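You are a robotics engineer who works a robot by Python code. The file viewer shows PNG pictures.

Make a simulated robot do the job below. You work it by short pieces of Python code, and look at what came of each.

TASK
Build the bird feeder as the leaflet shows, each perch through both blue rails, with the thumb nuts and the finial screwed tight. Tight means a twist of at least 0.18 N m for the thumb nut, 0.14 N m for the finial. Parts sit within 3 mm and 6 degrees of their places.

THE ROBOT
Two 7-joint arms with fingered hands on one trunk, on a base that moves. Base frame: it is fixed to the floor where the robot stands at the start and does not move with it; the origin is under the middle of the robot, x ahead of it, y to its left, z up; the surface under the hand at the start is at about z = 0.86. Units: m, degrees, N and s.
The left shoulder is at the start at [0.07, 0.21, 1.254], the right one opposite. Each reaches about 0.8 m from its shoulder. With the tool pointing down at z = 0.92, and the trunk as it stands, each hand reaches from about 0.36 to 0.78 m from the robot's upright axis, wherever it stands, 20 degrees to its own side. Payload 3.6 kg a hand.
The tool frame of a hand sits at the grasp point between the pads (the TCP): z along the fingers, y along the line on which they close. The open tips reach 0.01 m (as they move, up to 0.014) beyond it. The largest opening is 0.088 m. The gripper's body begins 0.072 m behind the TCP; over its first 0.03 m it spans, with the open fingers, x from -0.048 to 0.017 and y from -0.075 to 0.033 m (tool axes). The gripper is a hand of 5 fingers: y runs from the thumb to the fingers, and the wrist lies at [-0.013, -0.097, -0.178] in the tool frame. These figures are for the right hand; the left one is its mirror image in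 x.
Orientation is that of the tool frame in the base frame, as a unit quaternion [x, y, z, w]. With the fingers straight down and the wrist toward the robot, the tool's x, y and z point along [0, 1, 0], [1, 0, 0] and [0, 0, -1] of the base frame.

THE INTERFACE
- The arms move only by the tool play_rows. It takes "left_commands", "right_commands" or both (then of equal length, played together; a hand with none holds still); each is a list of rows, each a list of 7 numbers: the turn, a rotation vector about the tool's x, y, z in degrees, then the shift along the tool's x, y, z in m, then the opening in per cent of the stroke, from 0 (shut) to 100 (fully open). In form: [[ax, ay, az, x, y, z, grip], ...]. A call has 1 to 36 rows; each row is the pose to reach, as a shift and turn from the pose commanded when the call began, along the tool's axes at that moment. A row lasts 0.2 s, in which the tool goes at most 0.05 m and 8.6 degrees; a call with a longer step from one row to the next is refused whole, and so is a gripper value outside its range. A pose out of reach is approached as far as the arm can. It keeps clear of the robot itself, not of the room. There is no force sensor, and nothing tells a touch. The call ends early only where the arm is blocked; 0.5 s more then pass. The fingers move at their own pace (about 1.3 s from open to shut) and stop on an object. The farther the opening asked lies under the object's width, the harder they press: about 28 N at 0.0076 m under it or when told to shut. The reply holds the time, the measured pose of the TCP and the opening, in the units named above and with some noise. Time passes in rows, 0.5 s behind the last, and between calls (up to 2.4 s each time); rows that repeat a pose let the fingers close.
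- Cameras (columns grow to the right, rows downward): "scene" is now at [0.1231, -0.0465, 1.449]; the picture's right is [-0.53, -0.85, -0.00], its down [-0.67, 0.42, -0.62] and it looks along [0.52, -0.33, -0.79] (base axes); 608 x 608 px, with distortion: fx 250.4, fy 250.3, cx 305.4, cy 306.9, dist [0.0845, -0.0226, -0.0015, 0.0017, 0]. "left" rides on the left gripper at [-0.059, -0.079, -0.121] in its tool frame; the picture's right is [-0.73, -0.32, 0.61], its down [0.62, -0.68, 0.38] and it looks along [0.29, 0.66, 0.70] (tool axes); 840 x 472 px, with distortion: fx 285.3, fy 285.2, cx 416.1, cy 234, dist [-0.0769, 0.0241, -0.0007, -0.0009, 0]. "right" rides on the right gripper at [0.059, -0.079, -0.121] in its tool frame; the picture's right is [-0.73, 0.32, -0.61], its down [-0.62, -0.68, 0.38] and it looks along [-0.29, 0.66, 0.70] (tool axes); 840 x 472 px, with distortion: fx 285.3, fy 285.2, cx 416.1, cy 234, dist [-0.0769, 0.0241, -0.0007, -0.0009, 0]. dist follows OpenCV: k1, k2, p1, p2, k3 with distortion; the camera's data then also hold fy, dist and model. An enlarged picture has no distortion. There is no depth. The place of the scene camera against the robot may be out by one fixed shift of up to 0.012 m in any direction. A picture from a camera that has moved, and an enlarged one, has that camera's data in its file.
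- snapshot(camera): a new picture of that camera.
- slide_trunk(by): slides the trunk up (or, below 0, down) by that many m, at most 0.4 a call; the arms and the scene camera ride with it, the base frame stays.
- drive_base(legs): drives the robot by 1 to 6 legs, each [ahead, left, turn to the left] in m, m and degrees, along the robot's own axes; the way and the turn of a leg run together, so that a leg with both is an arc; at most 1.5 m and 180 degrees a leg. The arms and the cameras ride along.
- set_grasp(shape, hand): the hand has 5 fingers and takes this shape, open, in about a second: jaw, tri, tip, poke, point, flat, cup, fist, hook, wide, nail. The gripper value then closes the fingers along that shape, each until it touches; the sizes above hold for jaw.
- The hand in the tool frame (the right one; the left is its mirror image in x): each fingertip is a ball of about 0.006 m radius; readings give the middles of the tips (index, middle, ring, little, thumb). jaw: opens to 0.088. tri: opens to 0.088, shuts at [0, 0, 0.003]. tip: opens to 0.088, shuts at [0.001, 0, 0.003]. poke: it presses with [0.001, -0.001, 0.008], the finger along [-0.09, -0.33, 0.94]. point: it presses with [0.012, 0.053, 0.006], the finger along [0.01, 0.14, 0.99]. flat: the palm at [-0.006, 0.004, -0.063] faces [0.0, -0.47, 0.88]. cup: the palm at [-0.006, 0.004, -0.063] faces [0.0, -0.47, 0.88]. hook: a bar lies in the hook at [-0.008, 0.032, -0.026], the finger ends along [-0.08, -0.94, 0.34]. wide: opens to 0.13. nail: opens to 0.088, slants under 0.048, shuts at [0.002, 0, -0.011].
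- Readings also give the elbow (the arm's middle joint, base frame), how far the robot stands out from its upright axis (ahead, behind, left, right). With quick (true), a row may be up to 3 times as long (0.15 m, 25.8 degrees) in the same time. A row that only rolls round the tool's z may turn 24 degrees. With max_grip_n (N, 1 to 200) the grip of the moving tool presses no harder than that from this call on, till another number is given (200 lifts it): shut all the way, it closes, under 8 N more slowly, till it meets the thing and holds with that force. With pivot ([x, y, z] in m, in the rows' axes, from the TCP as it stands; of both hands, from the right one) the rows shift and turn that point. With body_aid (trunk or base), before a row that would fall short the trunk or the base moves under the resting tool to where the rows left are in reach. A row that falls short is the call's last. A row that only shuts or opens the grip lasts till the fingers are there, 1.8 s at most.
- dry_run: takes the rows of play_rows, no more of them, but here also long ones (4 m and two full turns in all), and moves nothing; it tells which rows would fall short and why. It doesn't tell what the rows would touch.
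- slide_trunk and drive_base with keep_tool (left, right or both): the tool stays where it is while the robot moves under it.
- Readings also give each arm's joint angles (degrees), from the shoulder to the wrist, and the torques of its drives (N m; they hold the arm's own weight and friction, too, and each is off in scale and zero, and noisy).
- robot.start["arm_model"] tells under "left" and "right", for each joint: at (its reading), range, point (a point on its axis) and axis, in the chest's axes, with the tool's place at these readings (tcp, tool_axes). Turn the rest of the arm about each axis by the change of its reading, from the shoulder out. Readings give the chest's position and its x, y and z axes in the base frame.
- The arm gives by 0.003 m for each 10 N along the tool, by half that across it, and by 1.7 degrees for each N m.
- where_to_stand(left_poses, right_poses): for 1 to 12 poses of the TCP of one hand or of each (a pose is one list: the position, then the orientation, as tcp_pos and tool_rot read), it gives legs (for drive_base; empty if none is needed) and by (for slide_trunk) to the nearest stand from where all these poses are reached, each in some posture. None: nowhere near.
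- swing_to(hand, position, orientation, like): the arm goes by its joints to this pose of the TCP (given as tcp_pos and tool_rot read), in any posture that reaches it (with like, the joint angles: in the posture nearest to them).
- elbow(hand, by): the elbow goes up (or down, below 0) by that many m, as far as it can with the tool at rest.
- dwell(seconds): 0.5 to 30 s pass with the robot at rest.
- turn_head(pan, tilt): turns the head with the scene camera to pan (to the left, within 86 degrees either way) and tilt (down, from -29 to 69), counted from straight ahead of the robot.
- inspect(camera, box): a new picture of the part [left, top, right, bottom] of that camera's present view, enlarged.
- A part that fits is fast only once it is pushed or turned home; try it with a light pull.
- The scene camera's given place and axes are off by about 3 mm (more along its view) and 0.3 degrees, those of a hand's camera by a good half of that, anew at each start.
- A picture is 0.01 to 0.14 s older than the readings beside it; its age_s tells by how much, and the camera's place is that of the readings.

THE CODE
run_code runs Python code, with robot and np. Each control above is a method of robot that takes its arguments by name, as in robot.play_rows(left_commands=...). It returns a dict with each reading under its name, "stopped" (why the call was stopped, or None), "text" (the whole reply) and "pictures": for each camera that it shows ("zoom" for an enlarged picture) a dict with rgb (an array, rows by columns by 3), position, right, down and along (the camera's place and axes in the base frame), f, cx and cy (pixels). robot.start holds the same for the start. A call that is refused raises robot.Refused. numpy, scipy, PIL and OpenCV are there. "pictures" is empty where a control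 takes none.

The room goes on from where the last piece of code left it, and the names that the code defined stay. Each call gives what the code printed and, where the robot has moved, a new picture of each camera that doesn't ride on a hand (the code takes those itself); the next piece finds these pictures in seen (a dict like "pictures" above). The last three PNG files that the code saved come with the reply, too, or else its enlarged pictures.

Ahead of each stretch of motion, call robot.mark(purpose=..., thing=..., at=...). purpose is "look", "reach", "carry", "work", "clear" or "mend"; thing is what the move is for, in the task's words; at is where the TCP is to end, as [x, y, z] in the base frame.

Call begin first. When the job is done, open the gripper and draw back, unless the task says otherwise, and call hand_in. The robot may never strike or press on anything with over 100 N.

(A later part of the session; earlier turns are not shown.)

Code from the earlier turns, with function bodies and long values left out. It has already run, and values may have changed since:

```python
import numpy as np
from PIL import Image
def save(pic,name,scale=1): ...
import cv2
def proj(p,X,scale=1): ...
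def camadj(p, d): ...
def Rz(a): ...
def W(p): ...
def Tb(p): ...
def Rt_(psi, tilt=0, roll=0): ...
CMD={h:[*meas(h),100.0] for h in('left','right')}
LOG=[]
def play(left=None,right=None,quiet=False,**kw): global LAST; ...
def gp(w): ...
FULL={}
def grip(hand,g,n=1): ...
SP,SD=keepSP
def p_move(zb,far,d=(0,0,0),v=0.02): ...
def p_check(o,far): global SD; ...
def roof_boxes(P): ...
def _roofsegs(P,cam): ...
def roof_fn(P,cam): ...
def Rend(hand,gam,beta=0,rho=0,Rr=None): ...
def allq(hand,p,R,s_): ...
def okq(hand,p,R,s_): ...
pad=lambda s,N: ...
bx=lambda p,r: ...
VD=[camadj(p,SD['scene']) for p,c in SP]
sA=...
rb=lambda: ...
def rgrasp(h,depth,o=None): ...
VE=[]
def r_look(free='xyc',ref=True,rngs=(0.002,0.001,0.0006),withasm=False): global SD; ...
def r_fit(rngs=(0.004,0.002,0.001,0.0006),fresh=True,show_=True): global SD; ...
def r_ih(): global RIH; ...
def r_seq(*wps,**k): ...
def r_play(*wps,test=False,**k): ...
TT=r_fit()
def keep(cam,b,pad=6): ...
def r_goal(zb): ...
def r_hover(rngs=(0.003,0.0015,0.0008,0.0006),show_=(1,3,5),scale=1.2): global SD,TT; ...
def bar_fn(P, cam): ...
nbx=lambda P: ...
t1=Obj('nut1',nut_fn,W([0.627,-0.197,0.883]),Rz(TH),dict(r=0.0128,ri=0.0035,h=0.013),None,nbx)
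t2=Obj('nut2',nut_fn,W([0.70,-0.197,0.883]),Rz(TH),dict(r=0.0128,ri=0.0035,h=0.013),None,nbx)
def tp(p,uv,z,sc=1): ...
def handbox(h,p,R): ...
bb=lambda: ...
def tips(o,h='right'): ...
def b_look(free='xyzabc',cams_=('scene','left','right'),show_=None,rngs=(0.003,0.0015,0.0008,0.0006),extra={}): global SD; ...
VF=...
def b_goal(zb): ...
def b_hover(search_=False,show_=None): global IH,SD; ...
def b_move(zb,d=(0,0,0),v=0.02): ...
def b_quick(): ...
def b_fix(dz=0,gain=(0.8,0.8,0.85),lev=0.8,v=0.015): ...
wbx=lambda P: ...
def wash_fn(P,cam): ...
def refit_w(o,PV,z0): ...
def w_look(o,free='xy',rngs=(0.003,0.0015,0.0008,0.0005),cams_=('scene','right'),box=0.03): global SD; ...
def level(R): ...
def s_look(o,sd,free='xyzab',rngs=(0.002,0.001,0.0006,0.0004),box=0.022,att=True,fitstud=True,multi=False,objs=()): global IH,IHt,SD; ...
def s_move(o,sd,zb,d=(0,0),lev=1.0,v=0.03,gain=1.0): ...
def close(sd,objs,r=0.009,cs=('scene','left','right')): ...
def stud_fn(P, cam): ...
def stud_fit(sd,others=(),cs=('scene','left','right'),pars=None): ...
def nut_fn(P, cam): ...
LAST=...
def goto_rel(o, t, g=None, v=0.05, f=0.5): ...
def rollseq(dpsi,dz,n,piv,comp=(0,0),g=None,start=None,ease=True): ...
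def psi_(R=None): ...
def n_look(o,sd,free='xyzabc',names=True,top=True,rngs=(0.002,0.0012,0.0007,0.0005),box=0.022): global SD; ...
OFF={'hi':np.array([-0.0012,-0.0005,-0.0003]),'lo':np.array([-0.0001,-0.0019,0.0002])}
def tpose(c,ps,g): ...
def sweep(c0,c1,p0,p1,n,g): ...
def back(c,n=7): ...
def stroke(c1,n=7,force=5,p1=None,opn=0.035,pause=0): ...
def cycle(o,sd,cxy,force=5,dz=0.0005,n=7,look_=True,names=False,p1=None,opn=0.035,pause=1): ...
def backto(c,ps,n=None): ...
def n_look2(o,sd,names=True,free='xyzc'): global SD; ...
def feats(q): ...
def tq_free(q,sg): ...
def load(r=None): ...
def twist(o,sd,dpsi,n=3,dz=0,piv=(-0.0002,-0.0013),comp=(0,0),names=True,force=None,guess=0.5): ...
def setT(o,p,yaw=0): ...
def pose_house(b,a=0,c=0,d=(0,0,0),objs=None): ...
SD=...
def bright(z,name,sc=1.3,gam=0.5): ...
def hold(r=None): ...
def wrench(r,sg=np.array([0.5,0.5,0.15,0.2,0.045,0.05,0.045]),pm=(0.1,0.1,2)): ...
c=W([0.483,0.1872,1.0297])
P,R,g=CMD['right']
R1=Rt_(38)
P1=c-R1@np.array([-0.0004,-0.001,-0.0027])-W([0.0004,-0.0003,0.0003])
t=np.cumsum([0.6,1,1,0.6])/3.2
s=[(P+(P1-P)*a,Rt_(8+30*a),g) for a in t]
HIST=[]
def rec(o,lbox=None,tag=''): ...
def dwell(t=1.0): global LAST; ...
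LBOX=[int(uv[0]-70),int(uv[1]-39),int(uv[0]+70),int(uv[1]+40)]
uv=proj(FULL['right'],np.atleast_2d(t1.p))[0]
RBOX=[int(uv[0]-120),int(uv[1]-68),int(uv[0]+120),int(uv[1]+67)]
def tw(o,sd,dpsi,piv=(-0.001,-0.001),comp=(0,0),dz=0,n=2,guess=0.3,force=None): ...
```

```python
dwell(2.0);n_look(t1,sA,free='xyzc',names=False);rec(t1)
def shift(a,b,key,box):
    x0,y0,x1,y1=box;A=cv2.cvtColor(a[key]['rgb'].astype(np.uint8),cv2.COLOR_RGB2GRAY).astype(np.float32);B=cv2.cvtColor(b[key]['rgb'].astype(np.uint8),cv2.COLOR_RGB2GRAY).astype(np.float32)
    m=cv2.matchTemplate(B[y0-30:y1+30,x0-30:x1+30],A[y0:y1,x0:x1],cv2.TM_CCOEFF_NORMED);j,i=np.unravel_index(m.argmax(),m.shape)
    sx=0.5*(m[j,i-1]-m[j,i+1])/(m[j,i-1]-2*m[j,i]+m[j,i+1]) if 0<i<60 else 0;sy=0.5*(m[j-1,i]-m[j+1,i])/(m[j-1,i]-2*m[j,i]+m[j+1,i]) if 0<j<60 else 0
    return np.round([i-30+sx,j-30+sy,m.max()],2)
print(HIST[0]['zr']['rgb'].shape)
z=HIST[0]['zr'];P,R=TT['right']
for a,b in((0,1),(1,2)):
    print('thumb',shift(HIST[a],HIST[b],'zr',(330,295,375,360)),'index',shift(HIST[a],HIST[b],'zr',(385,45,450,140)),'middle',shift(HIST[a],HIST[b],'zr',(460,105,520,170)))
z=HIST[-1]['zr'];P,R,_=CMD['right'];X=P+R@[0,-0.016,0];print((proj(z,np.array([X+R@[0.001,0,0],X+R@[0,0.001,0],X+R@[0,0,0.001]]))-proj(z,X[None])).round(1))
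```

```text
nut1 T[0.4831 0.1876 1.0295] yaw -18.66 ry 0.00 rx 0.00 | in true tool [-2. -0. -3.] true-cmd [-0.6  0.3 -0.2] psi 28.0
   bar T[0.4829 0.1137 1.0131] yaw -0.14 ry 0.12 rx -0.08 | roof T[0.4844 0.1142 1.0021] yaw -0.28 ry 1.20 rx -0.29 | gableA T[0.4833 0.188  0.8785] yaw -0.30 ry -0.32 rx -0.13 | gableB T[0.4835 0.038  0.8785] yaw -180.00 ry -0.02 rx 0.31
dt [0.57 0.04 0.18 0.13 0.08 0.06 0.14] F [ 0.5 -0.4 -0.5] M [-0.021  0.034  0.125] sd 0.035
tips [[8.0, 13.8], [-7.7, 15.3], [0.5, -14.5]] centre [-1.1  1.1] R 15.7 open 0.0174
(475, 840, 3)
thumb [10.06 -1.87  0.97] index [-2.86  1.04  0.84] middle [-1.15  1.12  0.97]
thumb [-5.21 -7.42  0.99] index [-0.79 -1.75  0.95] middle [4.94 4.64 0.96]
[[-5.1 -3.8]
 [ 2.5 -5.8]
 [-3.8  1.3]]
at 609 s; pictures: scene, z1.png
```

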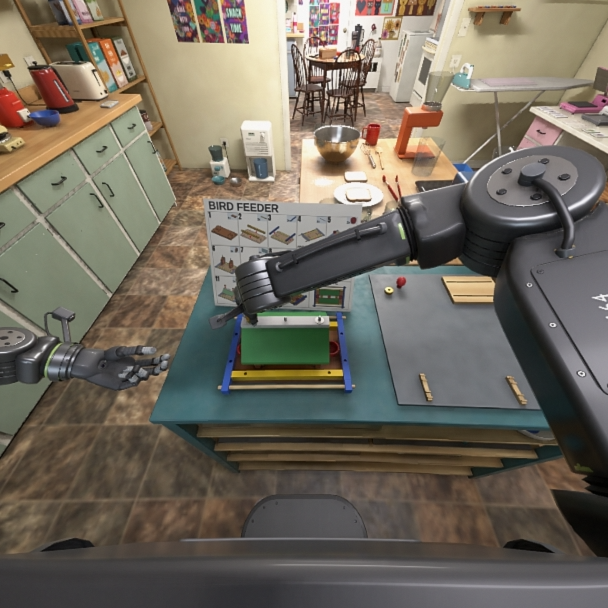

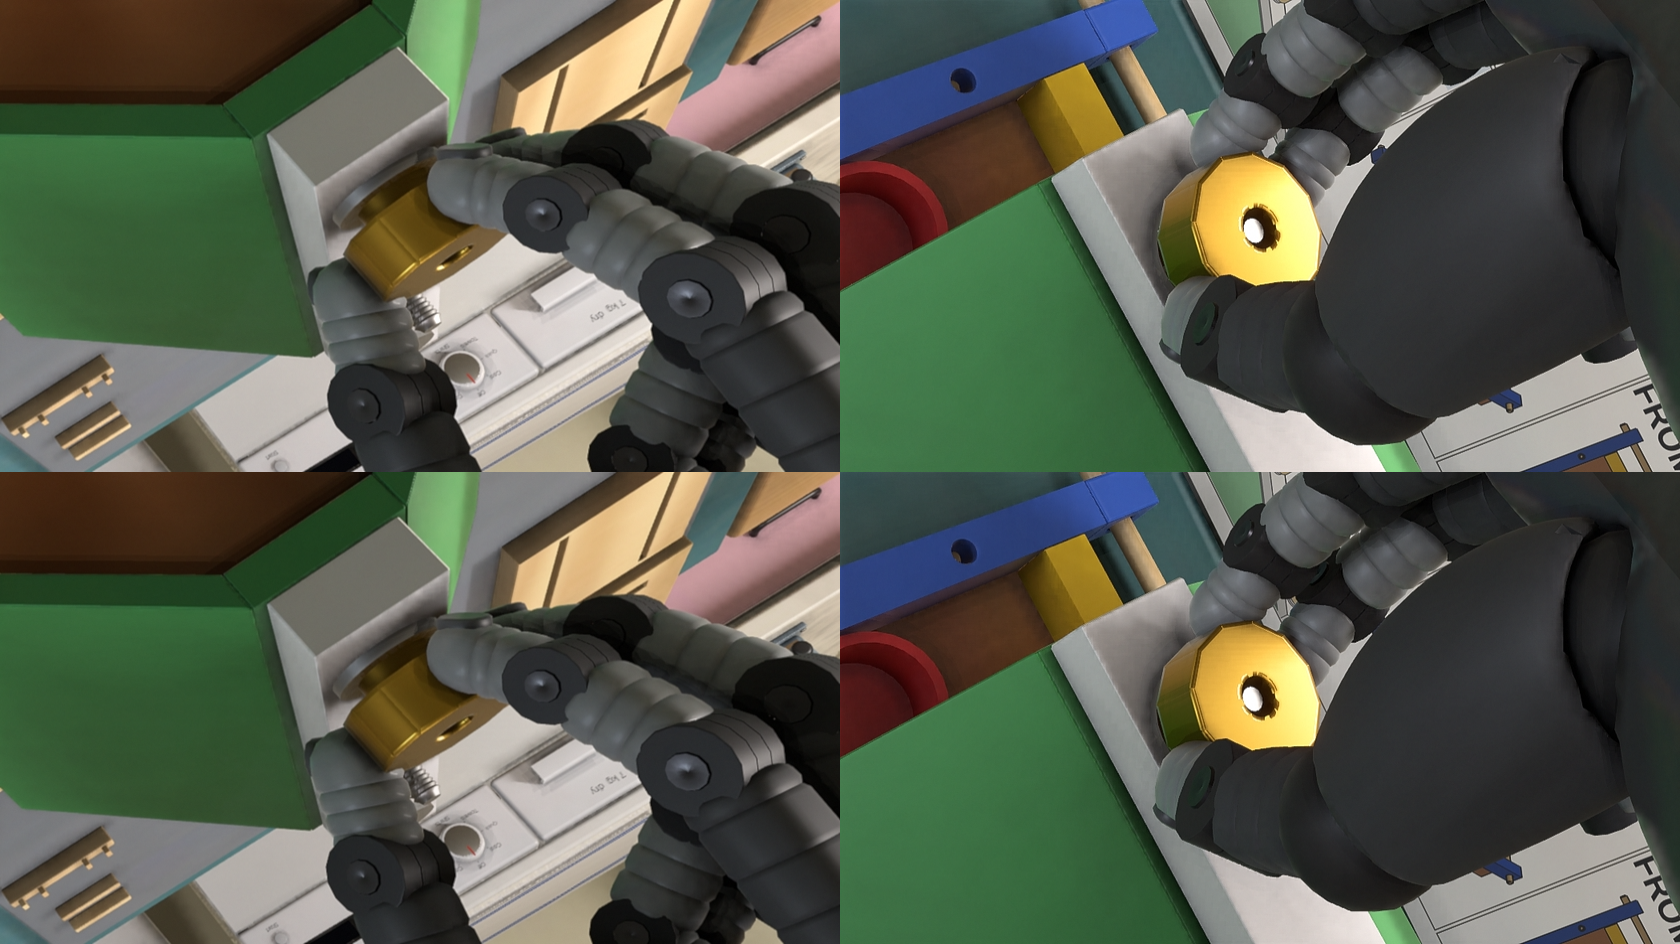

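```python
def tw(o,sd,dpsi,piv=(-0.001,-0.001),dx=(0,0),dz=0,n=2,guess=0.0,force=None,pre=0,post=8):
    P,R,g=CMD['right'];d=Tb(R@[dx[0],dx[1],0]);s=rollseq(dpsi,dz,n,piv,comp=d[:2],g=0,ease=False);kw={} if force is None else dict(max_grip_n=force)
    r=play(right=[(P,R,0)]*pre+s+[s[-1]]*post,quiet=True,**kw);o.R=Rz(dpsi*guess)@o.R;print('t',r['time'])
    n_look(o,sd,free='xyzc',names=False);rec(o)
tw(t1,sA,-5,dx=(-0.0005,0),force=23,pre=3)
```

```text
t 612.0
nut1 T[0.4835 0.1881 1.0296] yaw -19.85 ry 0.00 rx 0.00 | in true tool [-1.7  0.3 -3.2] true-cmd [-0.5  0.9 -0.3] psi 23.0
   bar T[0.4828 0.1139 1.0134] yaw -0.40 ry 0.23 rx -0.18 | roof T[0.4844 0.1143 1.0022] yaw -0.47 ry 1.29 rx -0.32 | gableA T[0.4833 0.1882 0.8785] yaw -0.30 ry -0.32 rx -0.34 | gableB T[0.4834 0.038  0.8785] yaw -180.00 ry 0.04 rx 0.49
dt [ 0.41  0.64 -0.03 -0.11  0.01 -0.08  0.15] F [-0.2  0.  -0.2] M [-0.039  0.046  0.149] sd 0.035
tips [[8.0, 13.8], [-7.7, 14.2], [0.6, -14.3]] centre [-0.2  0.9] R 15.3 open 0.0168
at 612 s; pictures: scene, z1.png
```

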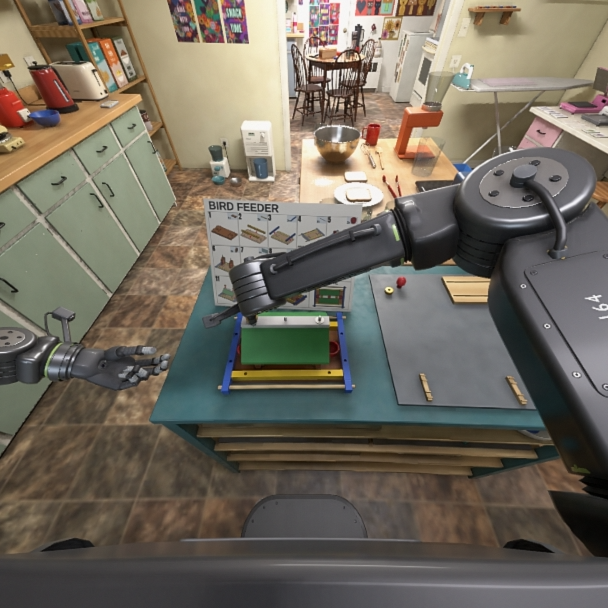

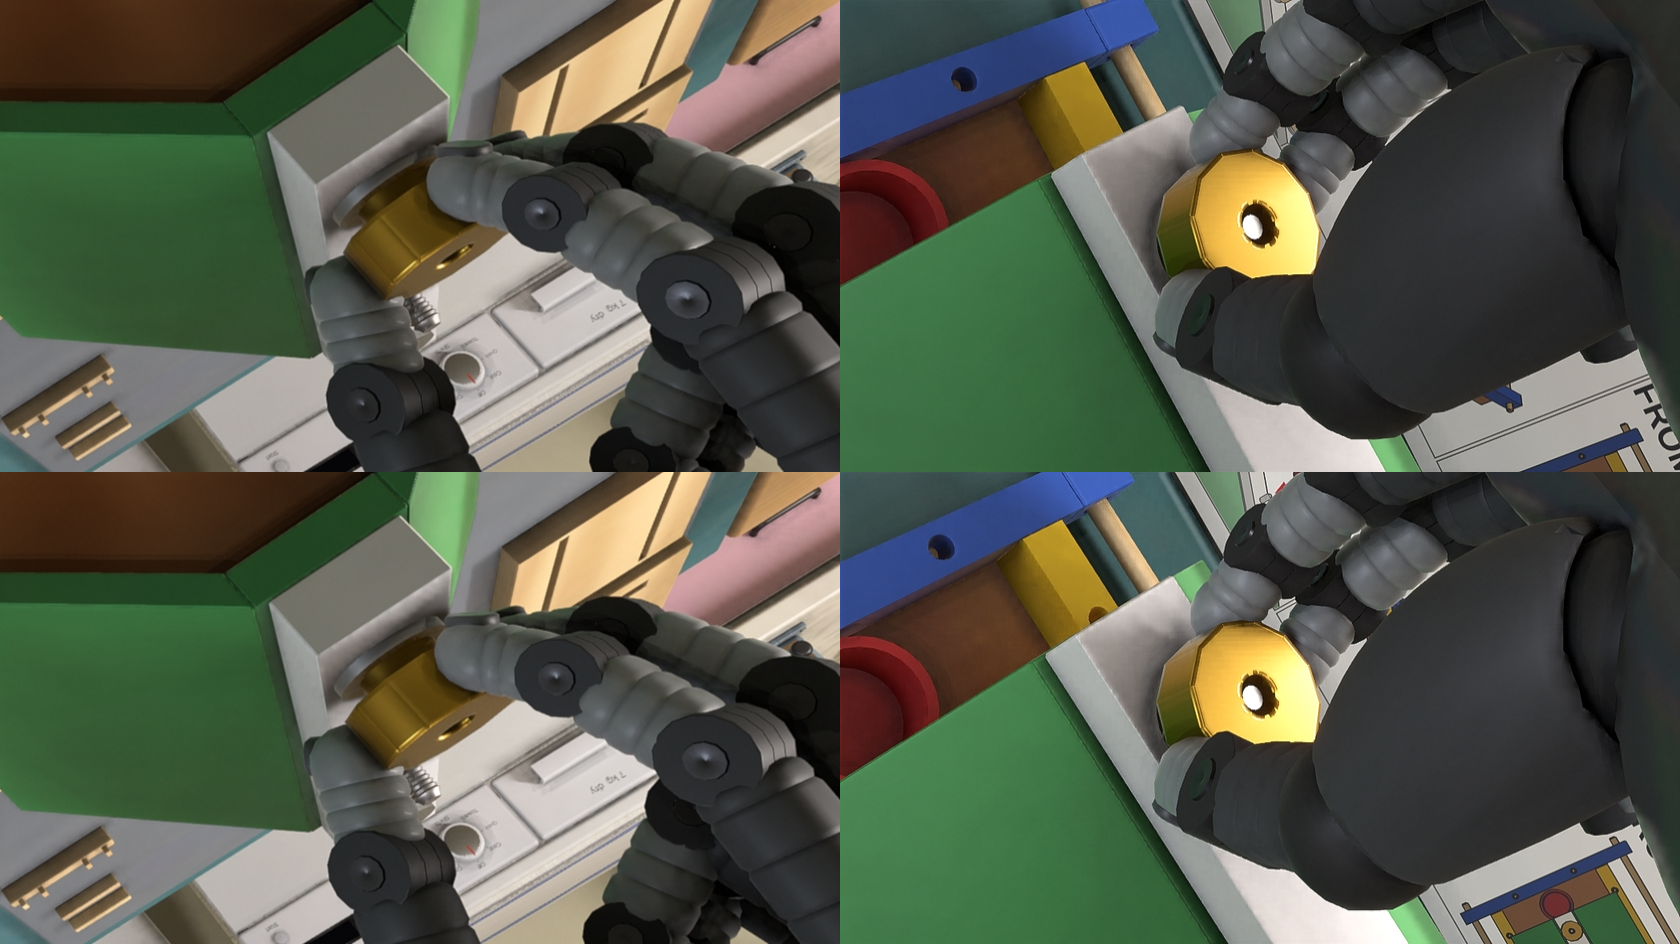

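```python
tw(t1,sA,-7,force=25,n=3,post=6)
for a,b in((2,3),(3,4)):
    print('thumb',shift(HIST[a],HIST[b],'zr',(330,295,375,360)),'index',shift(HIST[a],HIST[b],'zr',(385,45,450,140)),'middle',shift(HIST[a],HIST[b],'zr',(460,105,520,170)))
```

```text
t 613.9
nut1 T[0.4833 0.1878 1.0296] yaw -25.11 ry 0.00 rx 0.00 | in true tool [-1.2  0.  -3. ] true-cmd [-0.2  0.4 -0.1] psi 16.0
   bar T[0.4828 0.1135 1.0132] yaw -0.26 ry -0.02 rx -0.08 | roof T[0.4843 0.114  1.0023] yaw -0.42 ry 1.07 rx -0.31 | gableA T[0.4834 0.1882 0.8785] yaw -0.30 ry -0.29 rx -0.32 | gableB T[0.4834 0.038  0.8785] yaw -180.00 ry 0.08 rx 0.57
dt [-0.17 -0.52  0.08  0.14  0.18  0.02  0.15] F [ 0.7 -0.6  0.2] M [-0.    -0.027  0.192] sd 0.035
tips [[4.9, 15.2], [-7.7, 14.2], [-0.1, -15.5]] centre [-0.3  0.3] R 15.8 open 0.0162
thumb [ 0.09 -4.73  0.97] index [ 1.07 -0.35  0.94] middle [-0.22  1.06  0.99]
thumb [2.02 3.56 0.97] index [19.34 12.14  0.75] middle [-2.    1.44  0.94]
at 614 s; pictures: scene, z1.png
```

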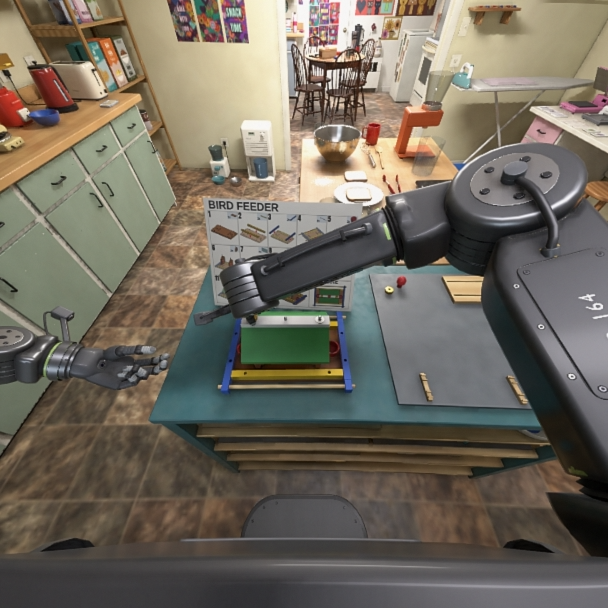

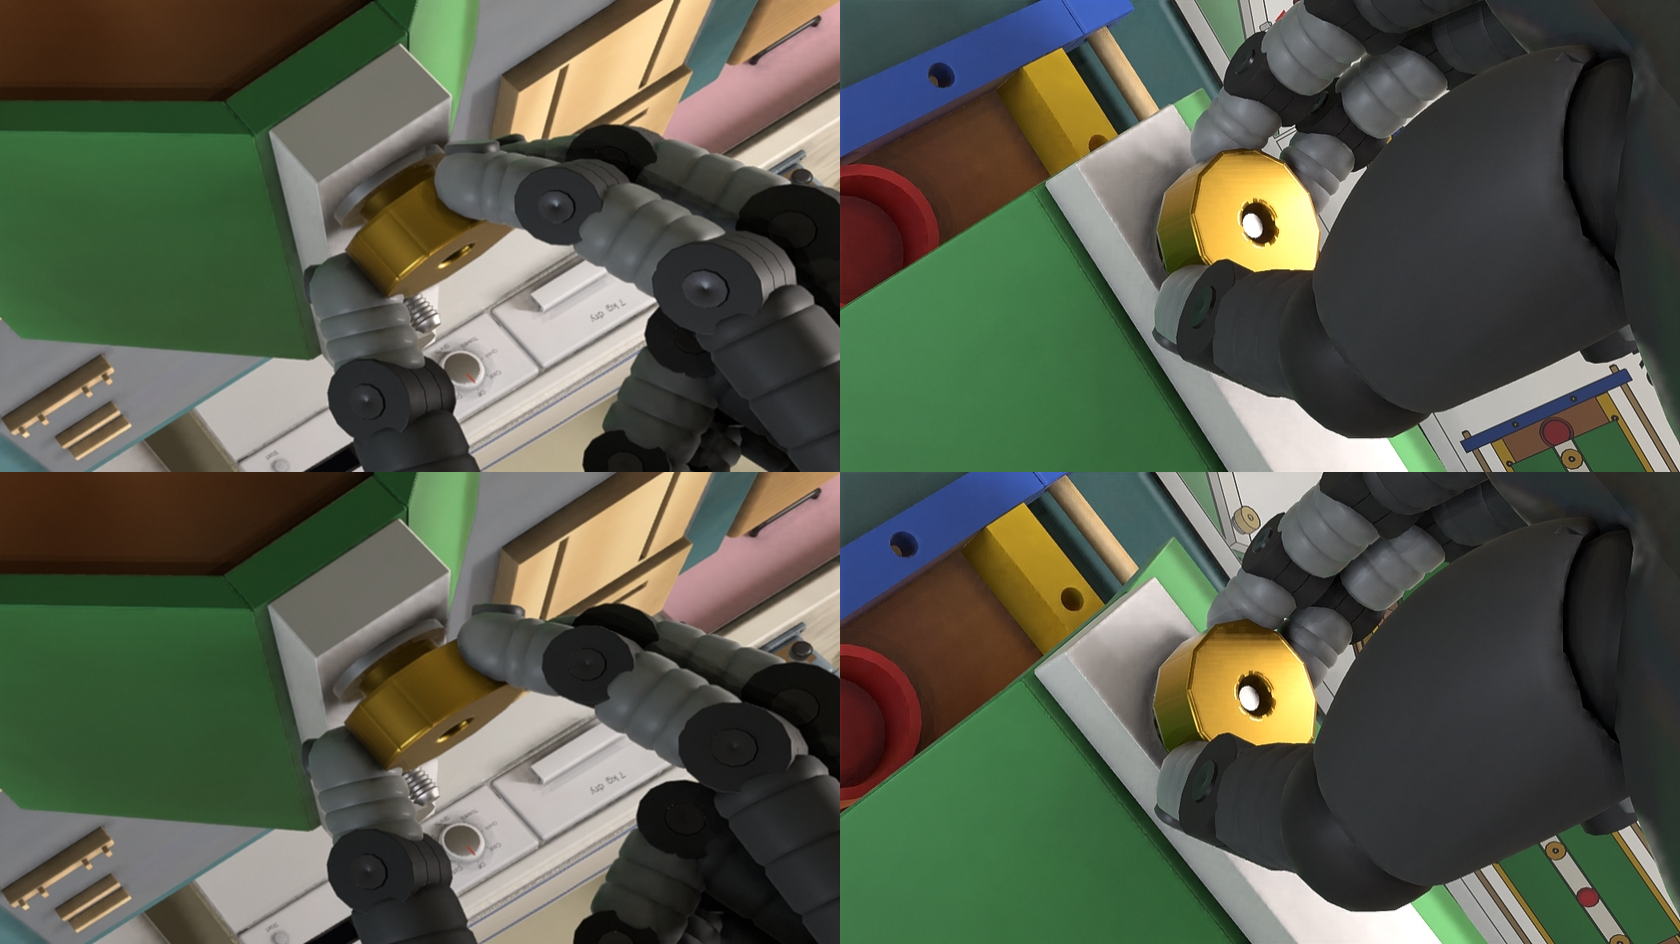

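```python
tw(t1,sA,-8,force=25,n=3,post=6,guess=0.5)
```

```text
t 615.8
nut1 T[0.4837 0.1878 1.0295] yaw -30.99 ry 0.00 rx 0.00 | in true tool [-1.4 -0.  -2.9] true-cmd [ 0.2  0.9 -0.1] psi 8.0
   bar T[0.4831 0.1137 1.0131] yaw -0.33 ry 0.10 rx -0.07 | roof T[0.4847 0.1141 1.002 ] yaw -0.39 ry 1.10 rx -0.22 | gableA T[0.4835 0.1883 0.8785] yaw -0.30 ry -0.20 rx -0.31 | gableB T[0.4834 0.038  0.8785] yaw -180.00 ry 0.12 rx 0.58
dt [ 0.65  0.14  0.03 -0.04  0.08 -0.01  0.19] F [ 0.3 -0.1 -0.1] M [-0.011  0.039  0.19 ] sd 0.036
tips [[4.9, 15.2], [-7.7, 14.2], [-1.5, -14.8]] centre [-0.3  0.6] R 15.5 open 0.016
at 616 s; pictures: scene, z1.png
```

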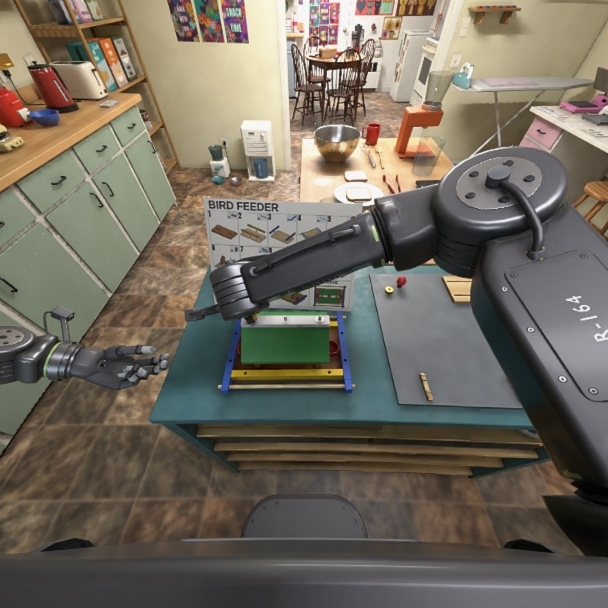

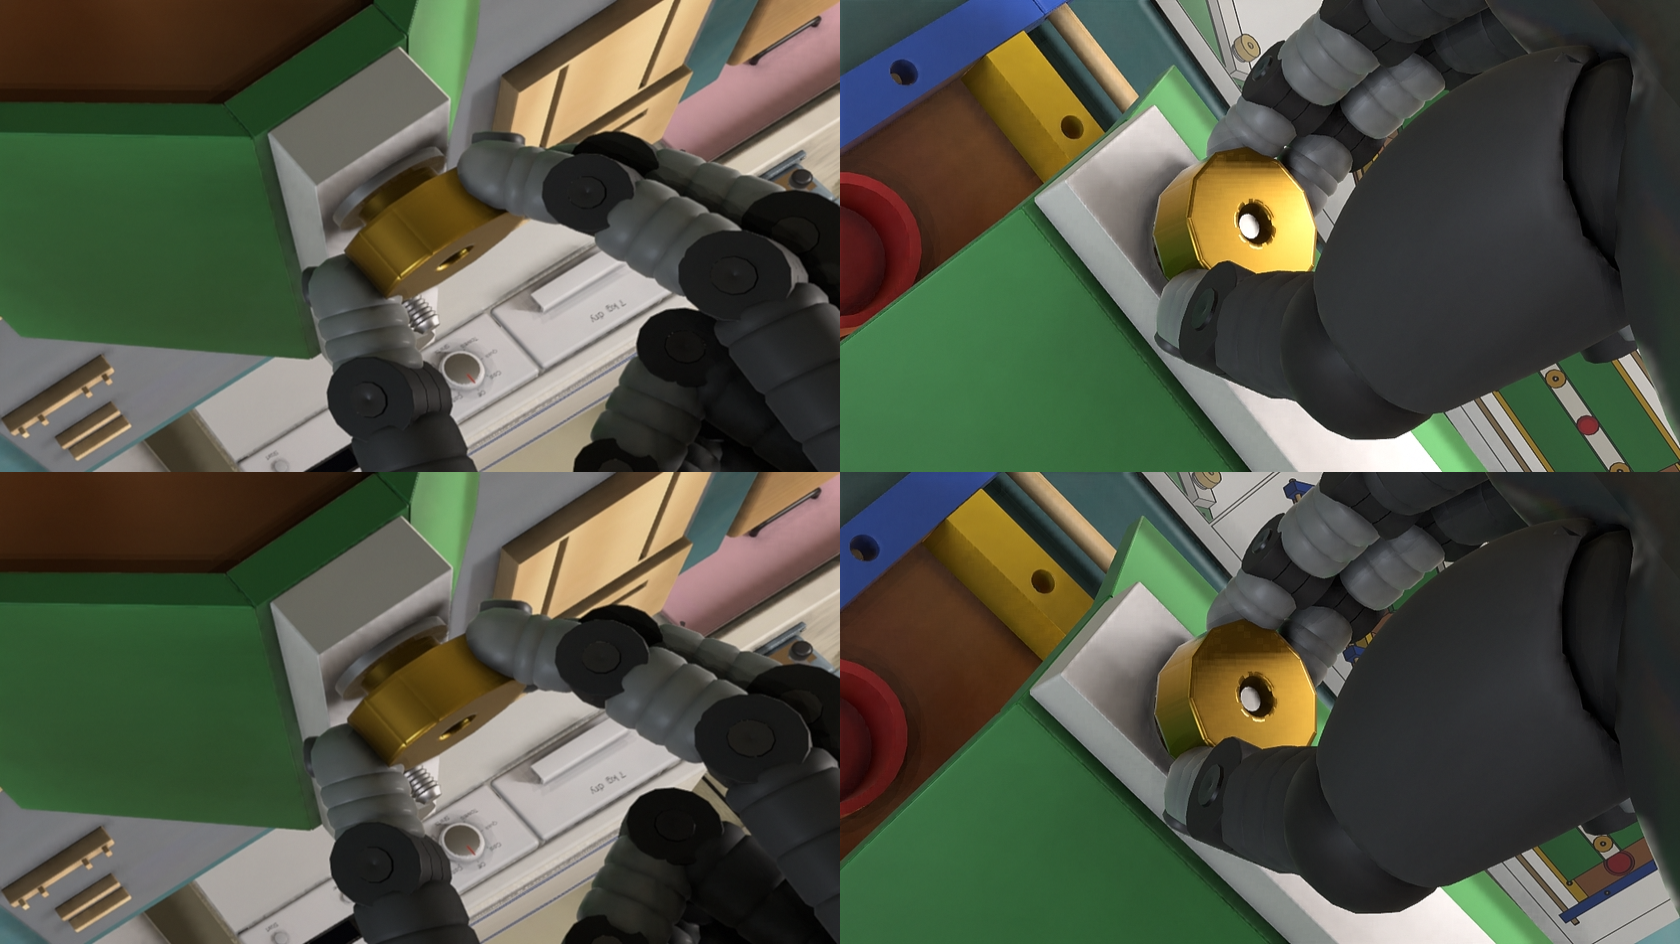

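```python
print([l for l in LAST['text'].split('\n') if 'allow' in l or 'right_joint ang' in l])
tw(t1,sA,-10,force=25,n=3,post=6,guess=0.7)
```

```text
['right_joint angles: [103.3, 0.1, -112.1, 99.6, 60.3, -68.9, 101.6]', "right joints allow a turn about the tool's z of: [50.0, -60.0]"]
t 617.7
nut1 T[0.484  0.1885 1.0295] yaw -37.24 ry 0.00 rx 0.00 | in true tool [-0.  -0.  -2.9] true-cmd [ 0.5  0.3 -0.2] psi -2.0
   bar T[0.4831 0.1144 1.0134] yaw -0.46 ry -0.12 rx -0.27 | roof T[0.4847 0.1148 1.0022] yaw -0.55 ry 1.13 rx -0.47 | gableA T[0.4834 0.188  0.8785] yaw -0.30 ry 0.07 rx 0.14 | gableB T[0.4834 0.038  0.8785] yaw -180.00 ry 0.16 rx 0.62
dt [ 0.68  0.77  0.16  0.16  0.03 -0.08  0.22] F [-0.2 -0.6 -0.8] M [-0.059  0.093  0.198] sd 0.036
tips [[4.9, 15.2], [-7.7, 14.2], [-3.0, -14.9]] centre [-0.3  0.5] R 15.6 open 0.0159
at 618 s; pictures: scene, z1.png
```

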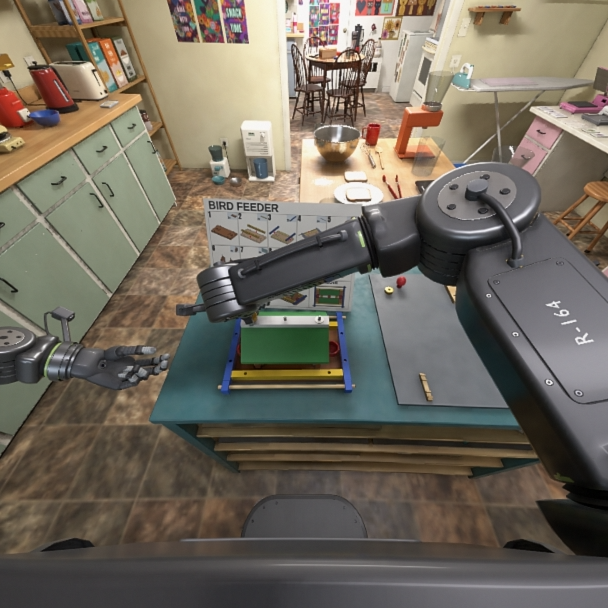

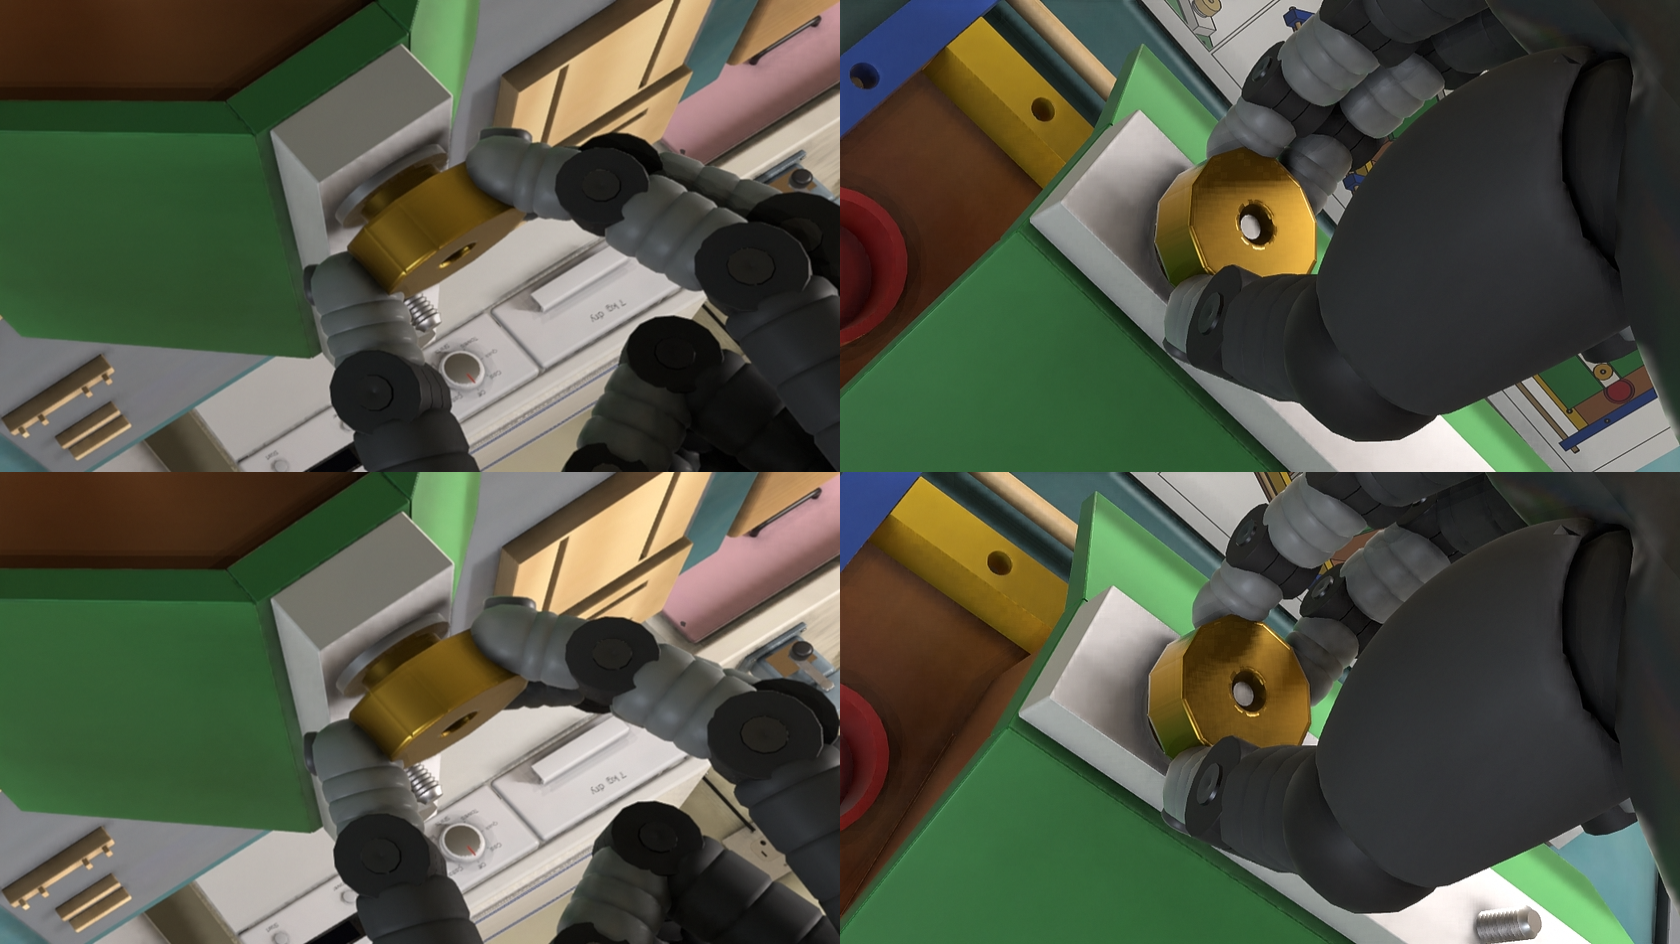

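```python
robot.mark(purpose="clear",thing="left thumb nut",at=CMD['right'][0].tolist())
r=play(right=grip('right',gp(0.038)),max_grip_n=25);n_look(t1,sA,free='xyzc',names=True);rec(t1)
print(np.array(HIST[-2]['r']['right_joint torques'])-np.array(HIST[-1]['r']['right_joint torques']))
```

```text
t 619.6 stopped: None
  right T [0.4838 0.1893 1.0267] err mm [ 0.2  1.  -0. ] deg [-0.09  0.07  0.3 ] open 0.038 q [100.9, -2.3, -109.8, 96.8, 61.2, -77.2, 108.2] tq [18.71, 1.83, 4.0, -1.14, -0.31, -0.1, 0.04]
nut1 T[0.4838 0.1878 1.0297] yaw -35.92 ry 0.00 rx 0.00 | in true tool [-1.4 -0.3 -3. ] true-cmd [ 0.6  0.9 -0. ] psi -2.0
   bar T[0.4834 0.1136 1.0131] yaw -0.25 ry -0.05 rx 0.05 | roof T[0.4849 0.1141 1.002 ] yaw -0.35 ry 1.13 rx -0.18 | gableA T[0.4834 0.1878 0.8785] yaw -0.30 ry 0.07 rx 0.36 | gableB T[0.4833 0.038  0.8785] yaw -180.00 ry 0.14 rx 0.70
dt [ 0.26  0.11 -0.02 -0.02  0.    0.01  0.02] F [0.  0.1 0. ] M [0.01  0.016 0.01 ] sd 0.036
tips [[7.1, 25.1], [-6.8, 25.2], [0.6, -26.5]] centre [-0.  -0.2] R 26.3 open 0.038
[ 0.43  0.66  0.18  0.18  0.03 -0.09  0.2 ]
at 620 s; pictures: scene, z2.png, z3.png, z1.png
```

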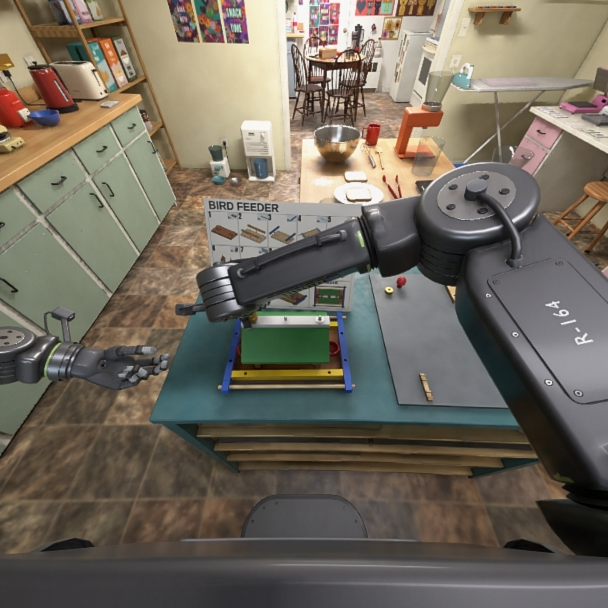

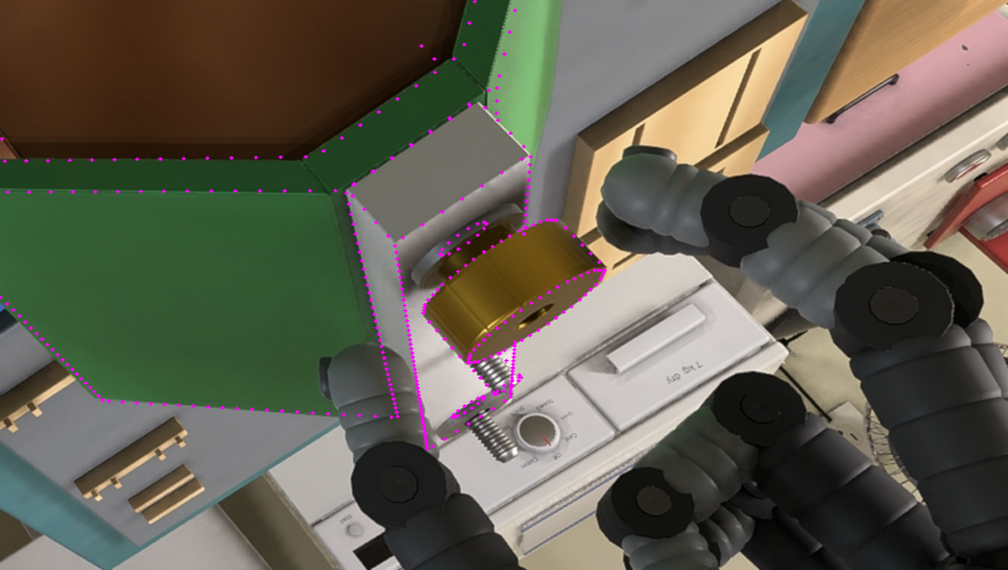

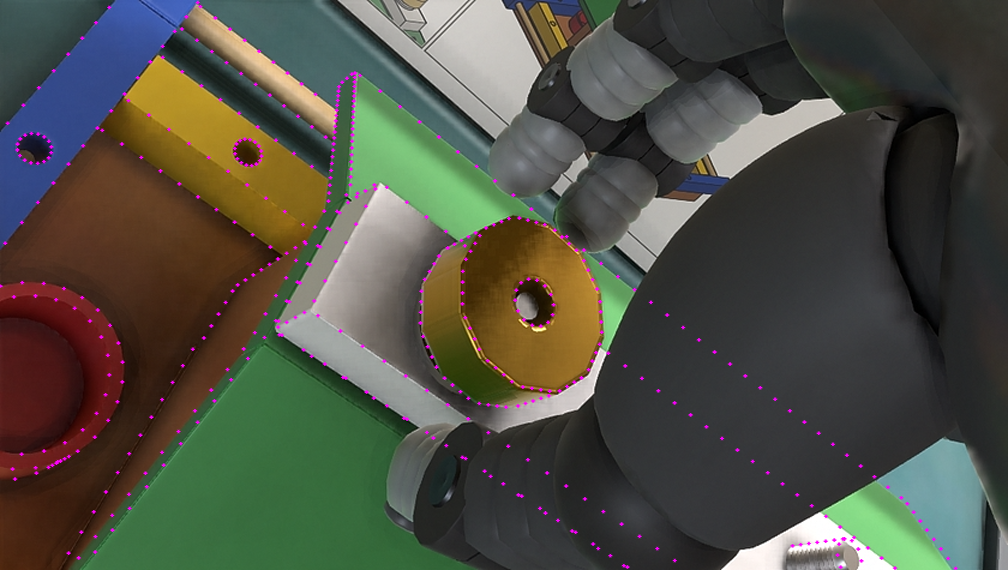

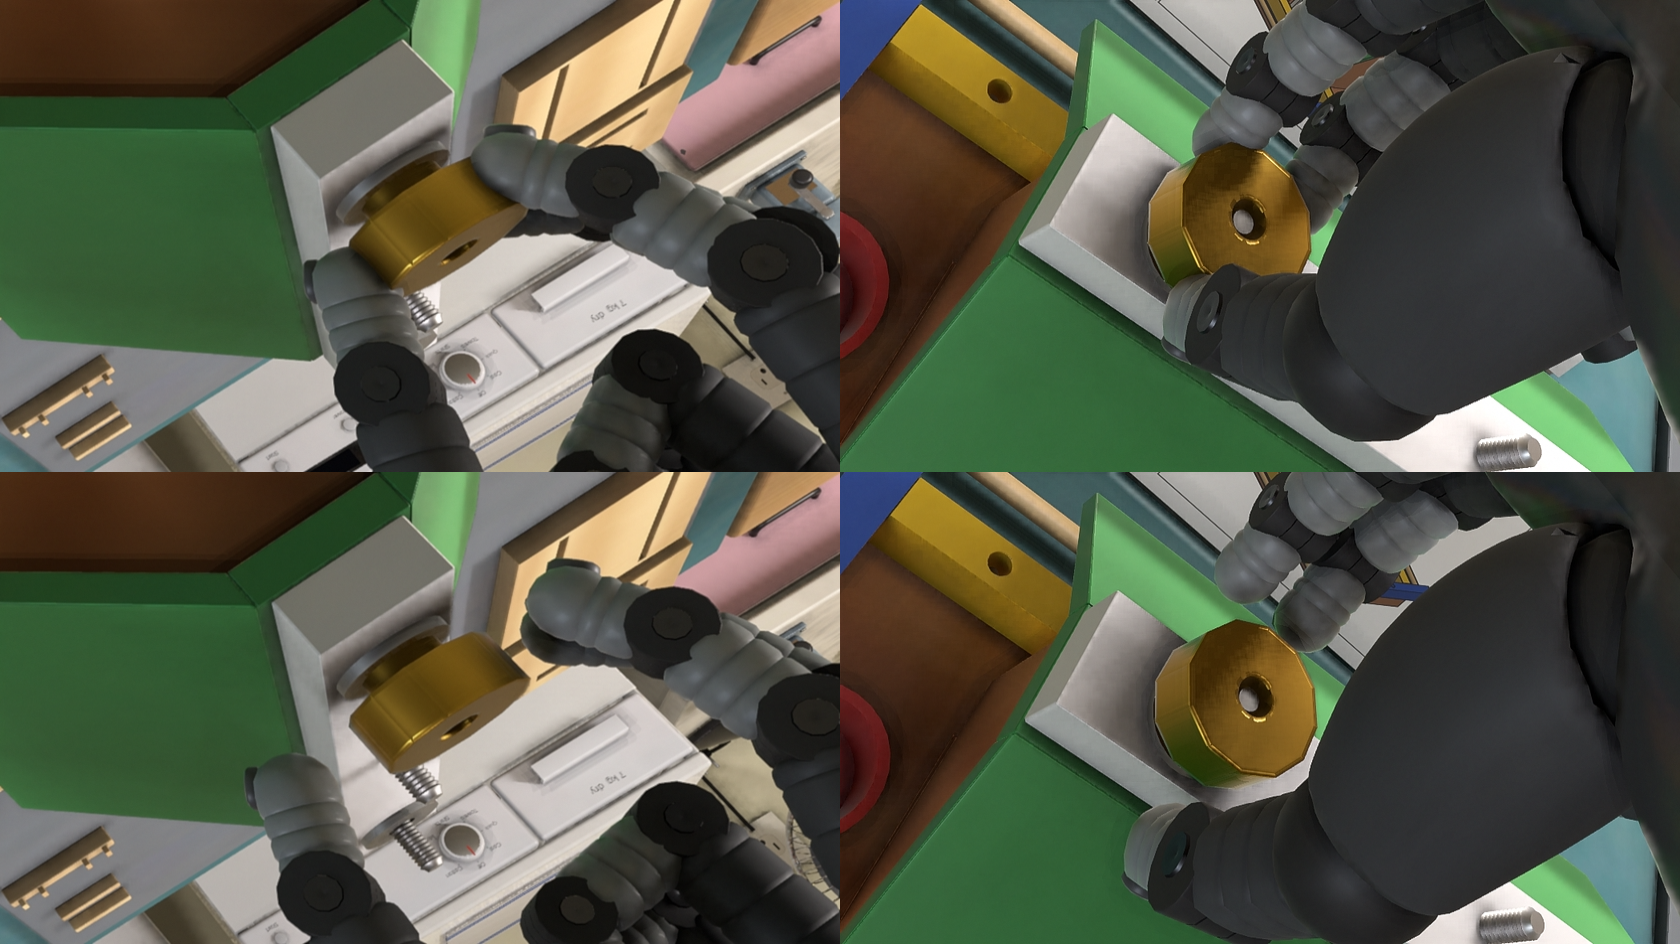

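```python
z=SP[2][0];cam=camadj(z,SD['left']);P,R=TT['right']
def ray(cam,u,v,sc=1):
    d=np.array(cam['along'])+np.array(cam['right'])*(u/sc-cam['cx'])/cam['f']+np.array(cam['down'])*(v/sc-cam['cy'])/cam['f'];return np.array(cam['position']),d/np.linalg.norm(d)
for nm,(u,v),x in[('ring PIP',(757,410),-0.015),('ring DIP',(652,498),-0.015),('index DIP',(750,210),0.014),('index PIP',(895,305),0.015),('thumb IP',(398,483),0.007)]:
    o_,d=ray(cam,u,v,1.2);o_=R.T@(o_-P);d=R.T@d;print(nm,((o_+d*(x-o_[0])/d[0])*1000).round(1))
ims=[VF[0],VF[2],VF[4],VF[5],VE[3],VD[2]]
out=[]
for p in ims:
    p=p[0] if isinstance(p,tuple) else p
    uv=proj(p,W([0.7232,-0.2397,0.89])[None])[0];D_=np.linalg.norm(W([0.7232,-0.2397,0.89])-p['position']);h=0.035*p['f']/D_;print(uv.round(),round(h),Tb(p['position']).round(3),p['rgb'].shape)
    M=np.array([[250/h,0,250-uv[0]*250/h],[0,250/h,250-uv[1]*250/h]]);out.append(cv2.warpAffine(p['rgb'].astype(np.uint8),M,(500,500),flags=cv2.INTER_CUBIC))
Image.fromarray(np.vstack([np.hstack(out[:3]),np.hstack(out[3:])])).save('z1.png')
```

```text
ring PIP [-15.   17.6 -30.4]
ring DIP [-15.   -3.3 -33.5]
index DIP [14.  29.8 -9.1]
index PIP [ 15.   33.5 -30.3]
thumb IP [  7.  -34.4 -14.6]
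[545. 239.] 128 [ 0.584 -0.209  1.042] (475, 840, 3)
[538. 250.] 122 [ 0.582 -0.21   1.002] (475, 840, 3)
[290. 207.] 101 [0.146 0.07  1.463] (608, 608, 3)
[508. 215.] 108 [0.435 0.484 1.082] (475, 840, 3)
[373. 231.] 54 [ 0.515 -0.704  1.182] (475, 840, 3)
[260. 228.] 69 [ 0.117 -0.186  1.534] (608, 608, 3)
at 620 s; pictures: z1.png
```

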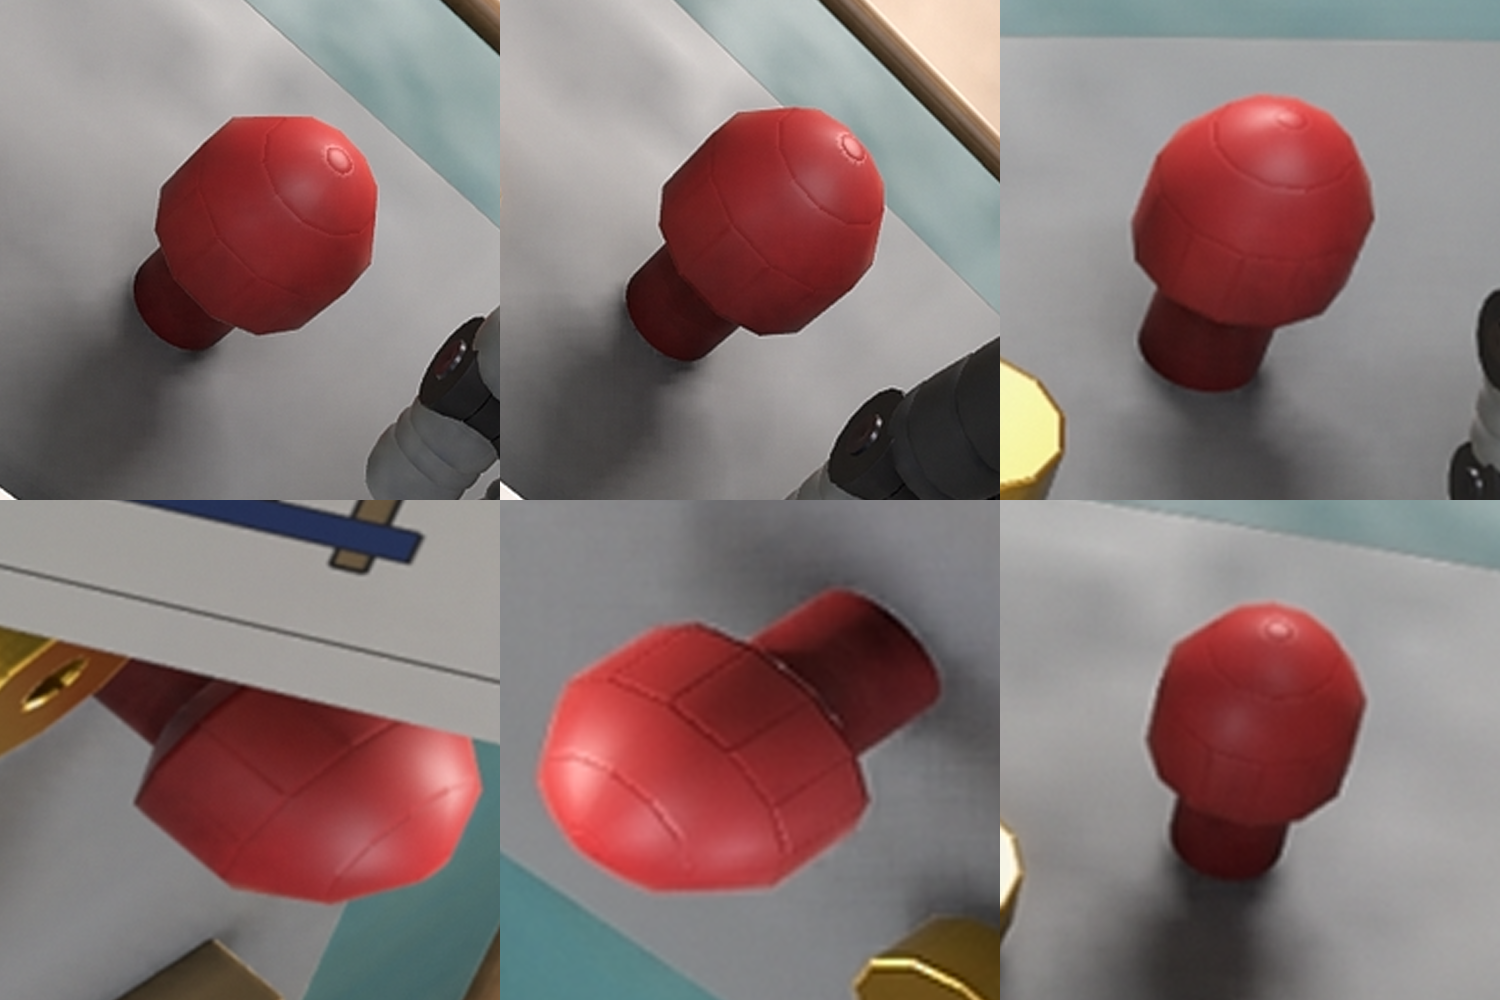

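```python
print(t2.__dict__.keys())
def ray(p,u,v,scale=1):
    x=np.array([(u/scale-p['cx'])/p['f'],(v/scale-p['cy'])/p.get('fy',p['f'])])
    if p.get('dist') is not None and np.any(p['dist']): x=cv2.undistortPoints(x.reshape(1,1,2),np.eye(3),np.array(p['dist'],float))[0,0]
    d=np.array(p['along'])+np.array(p['right'])*x[0]+np.array(p['down'])*x[1];return np.array(p['position']),d/np.linalg.norm(d)
```

```text
dict_keys(['name', 'fn', 'p', 'R', 'par', 'col', 'boxes'])
at 620 s; pictures: none, as the robot has not moved
```

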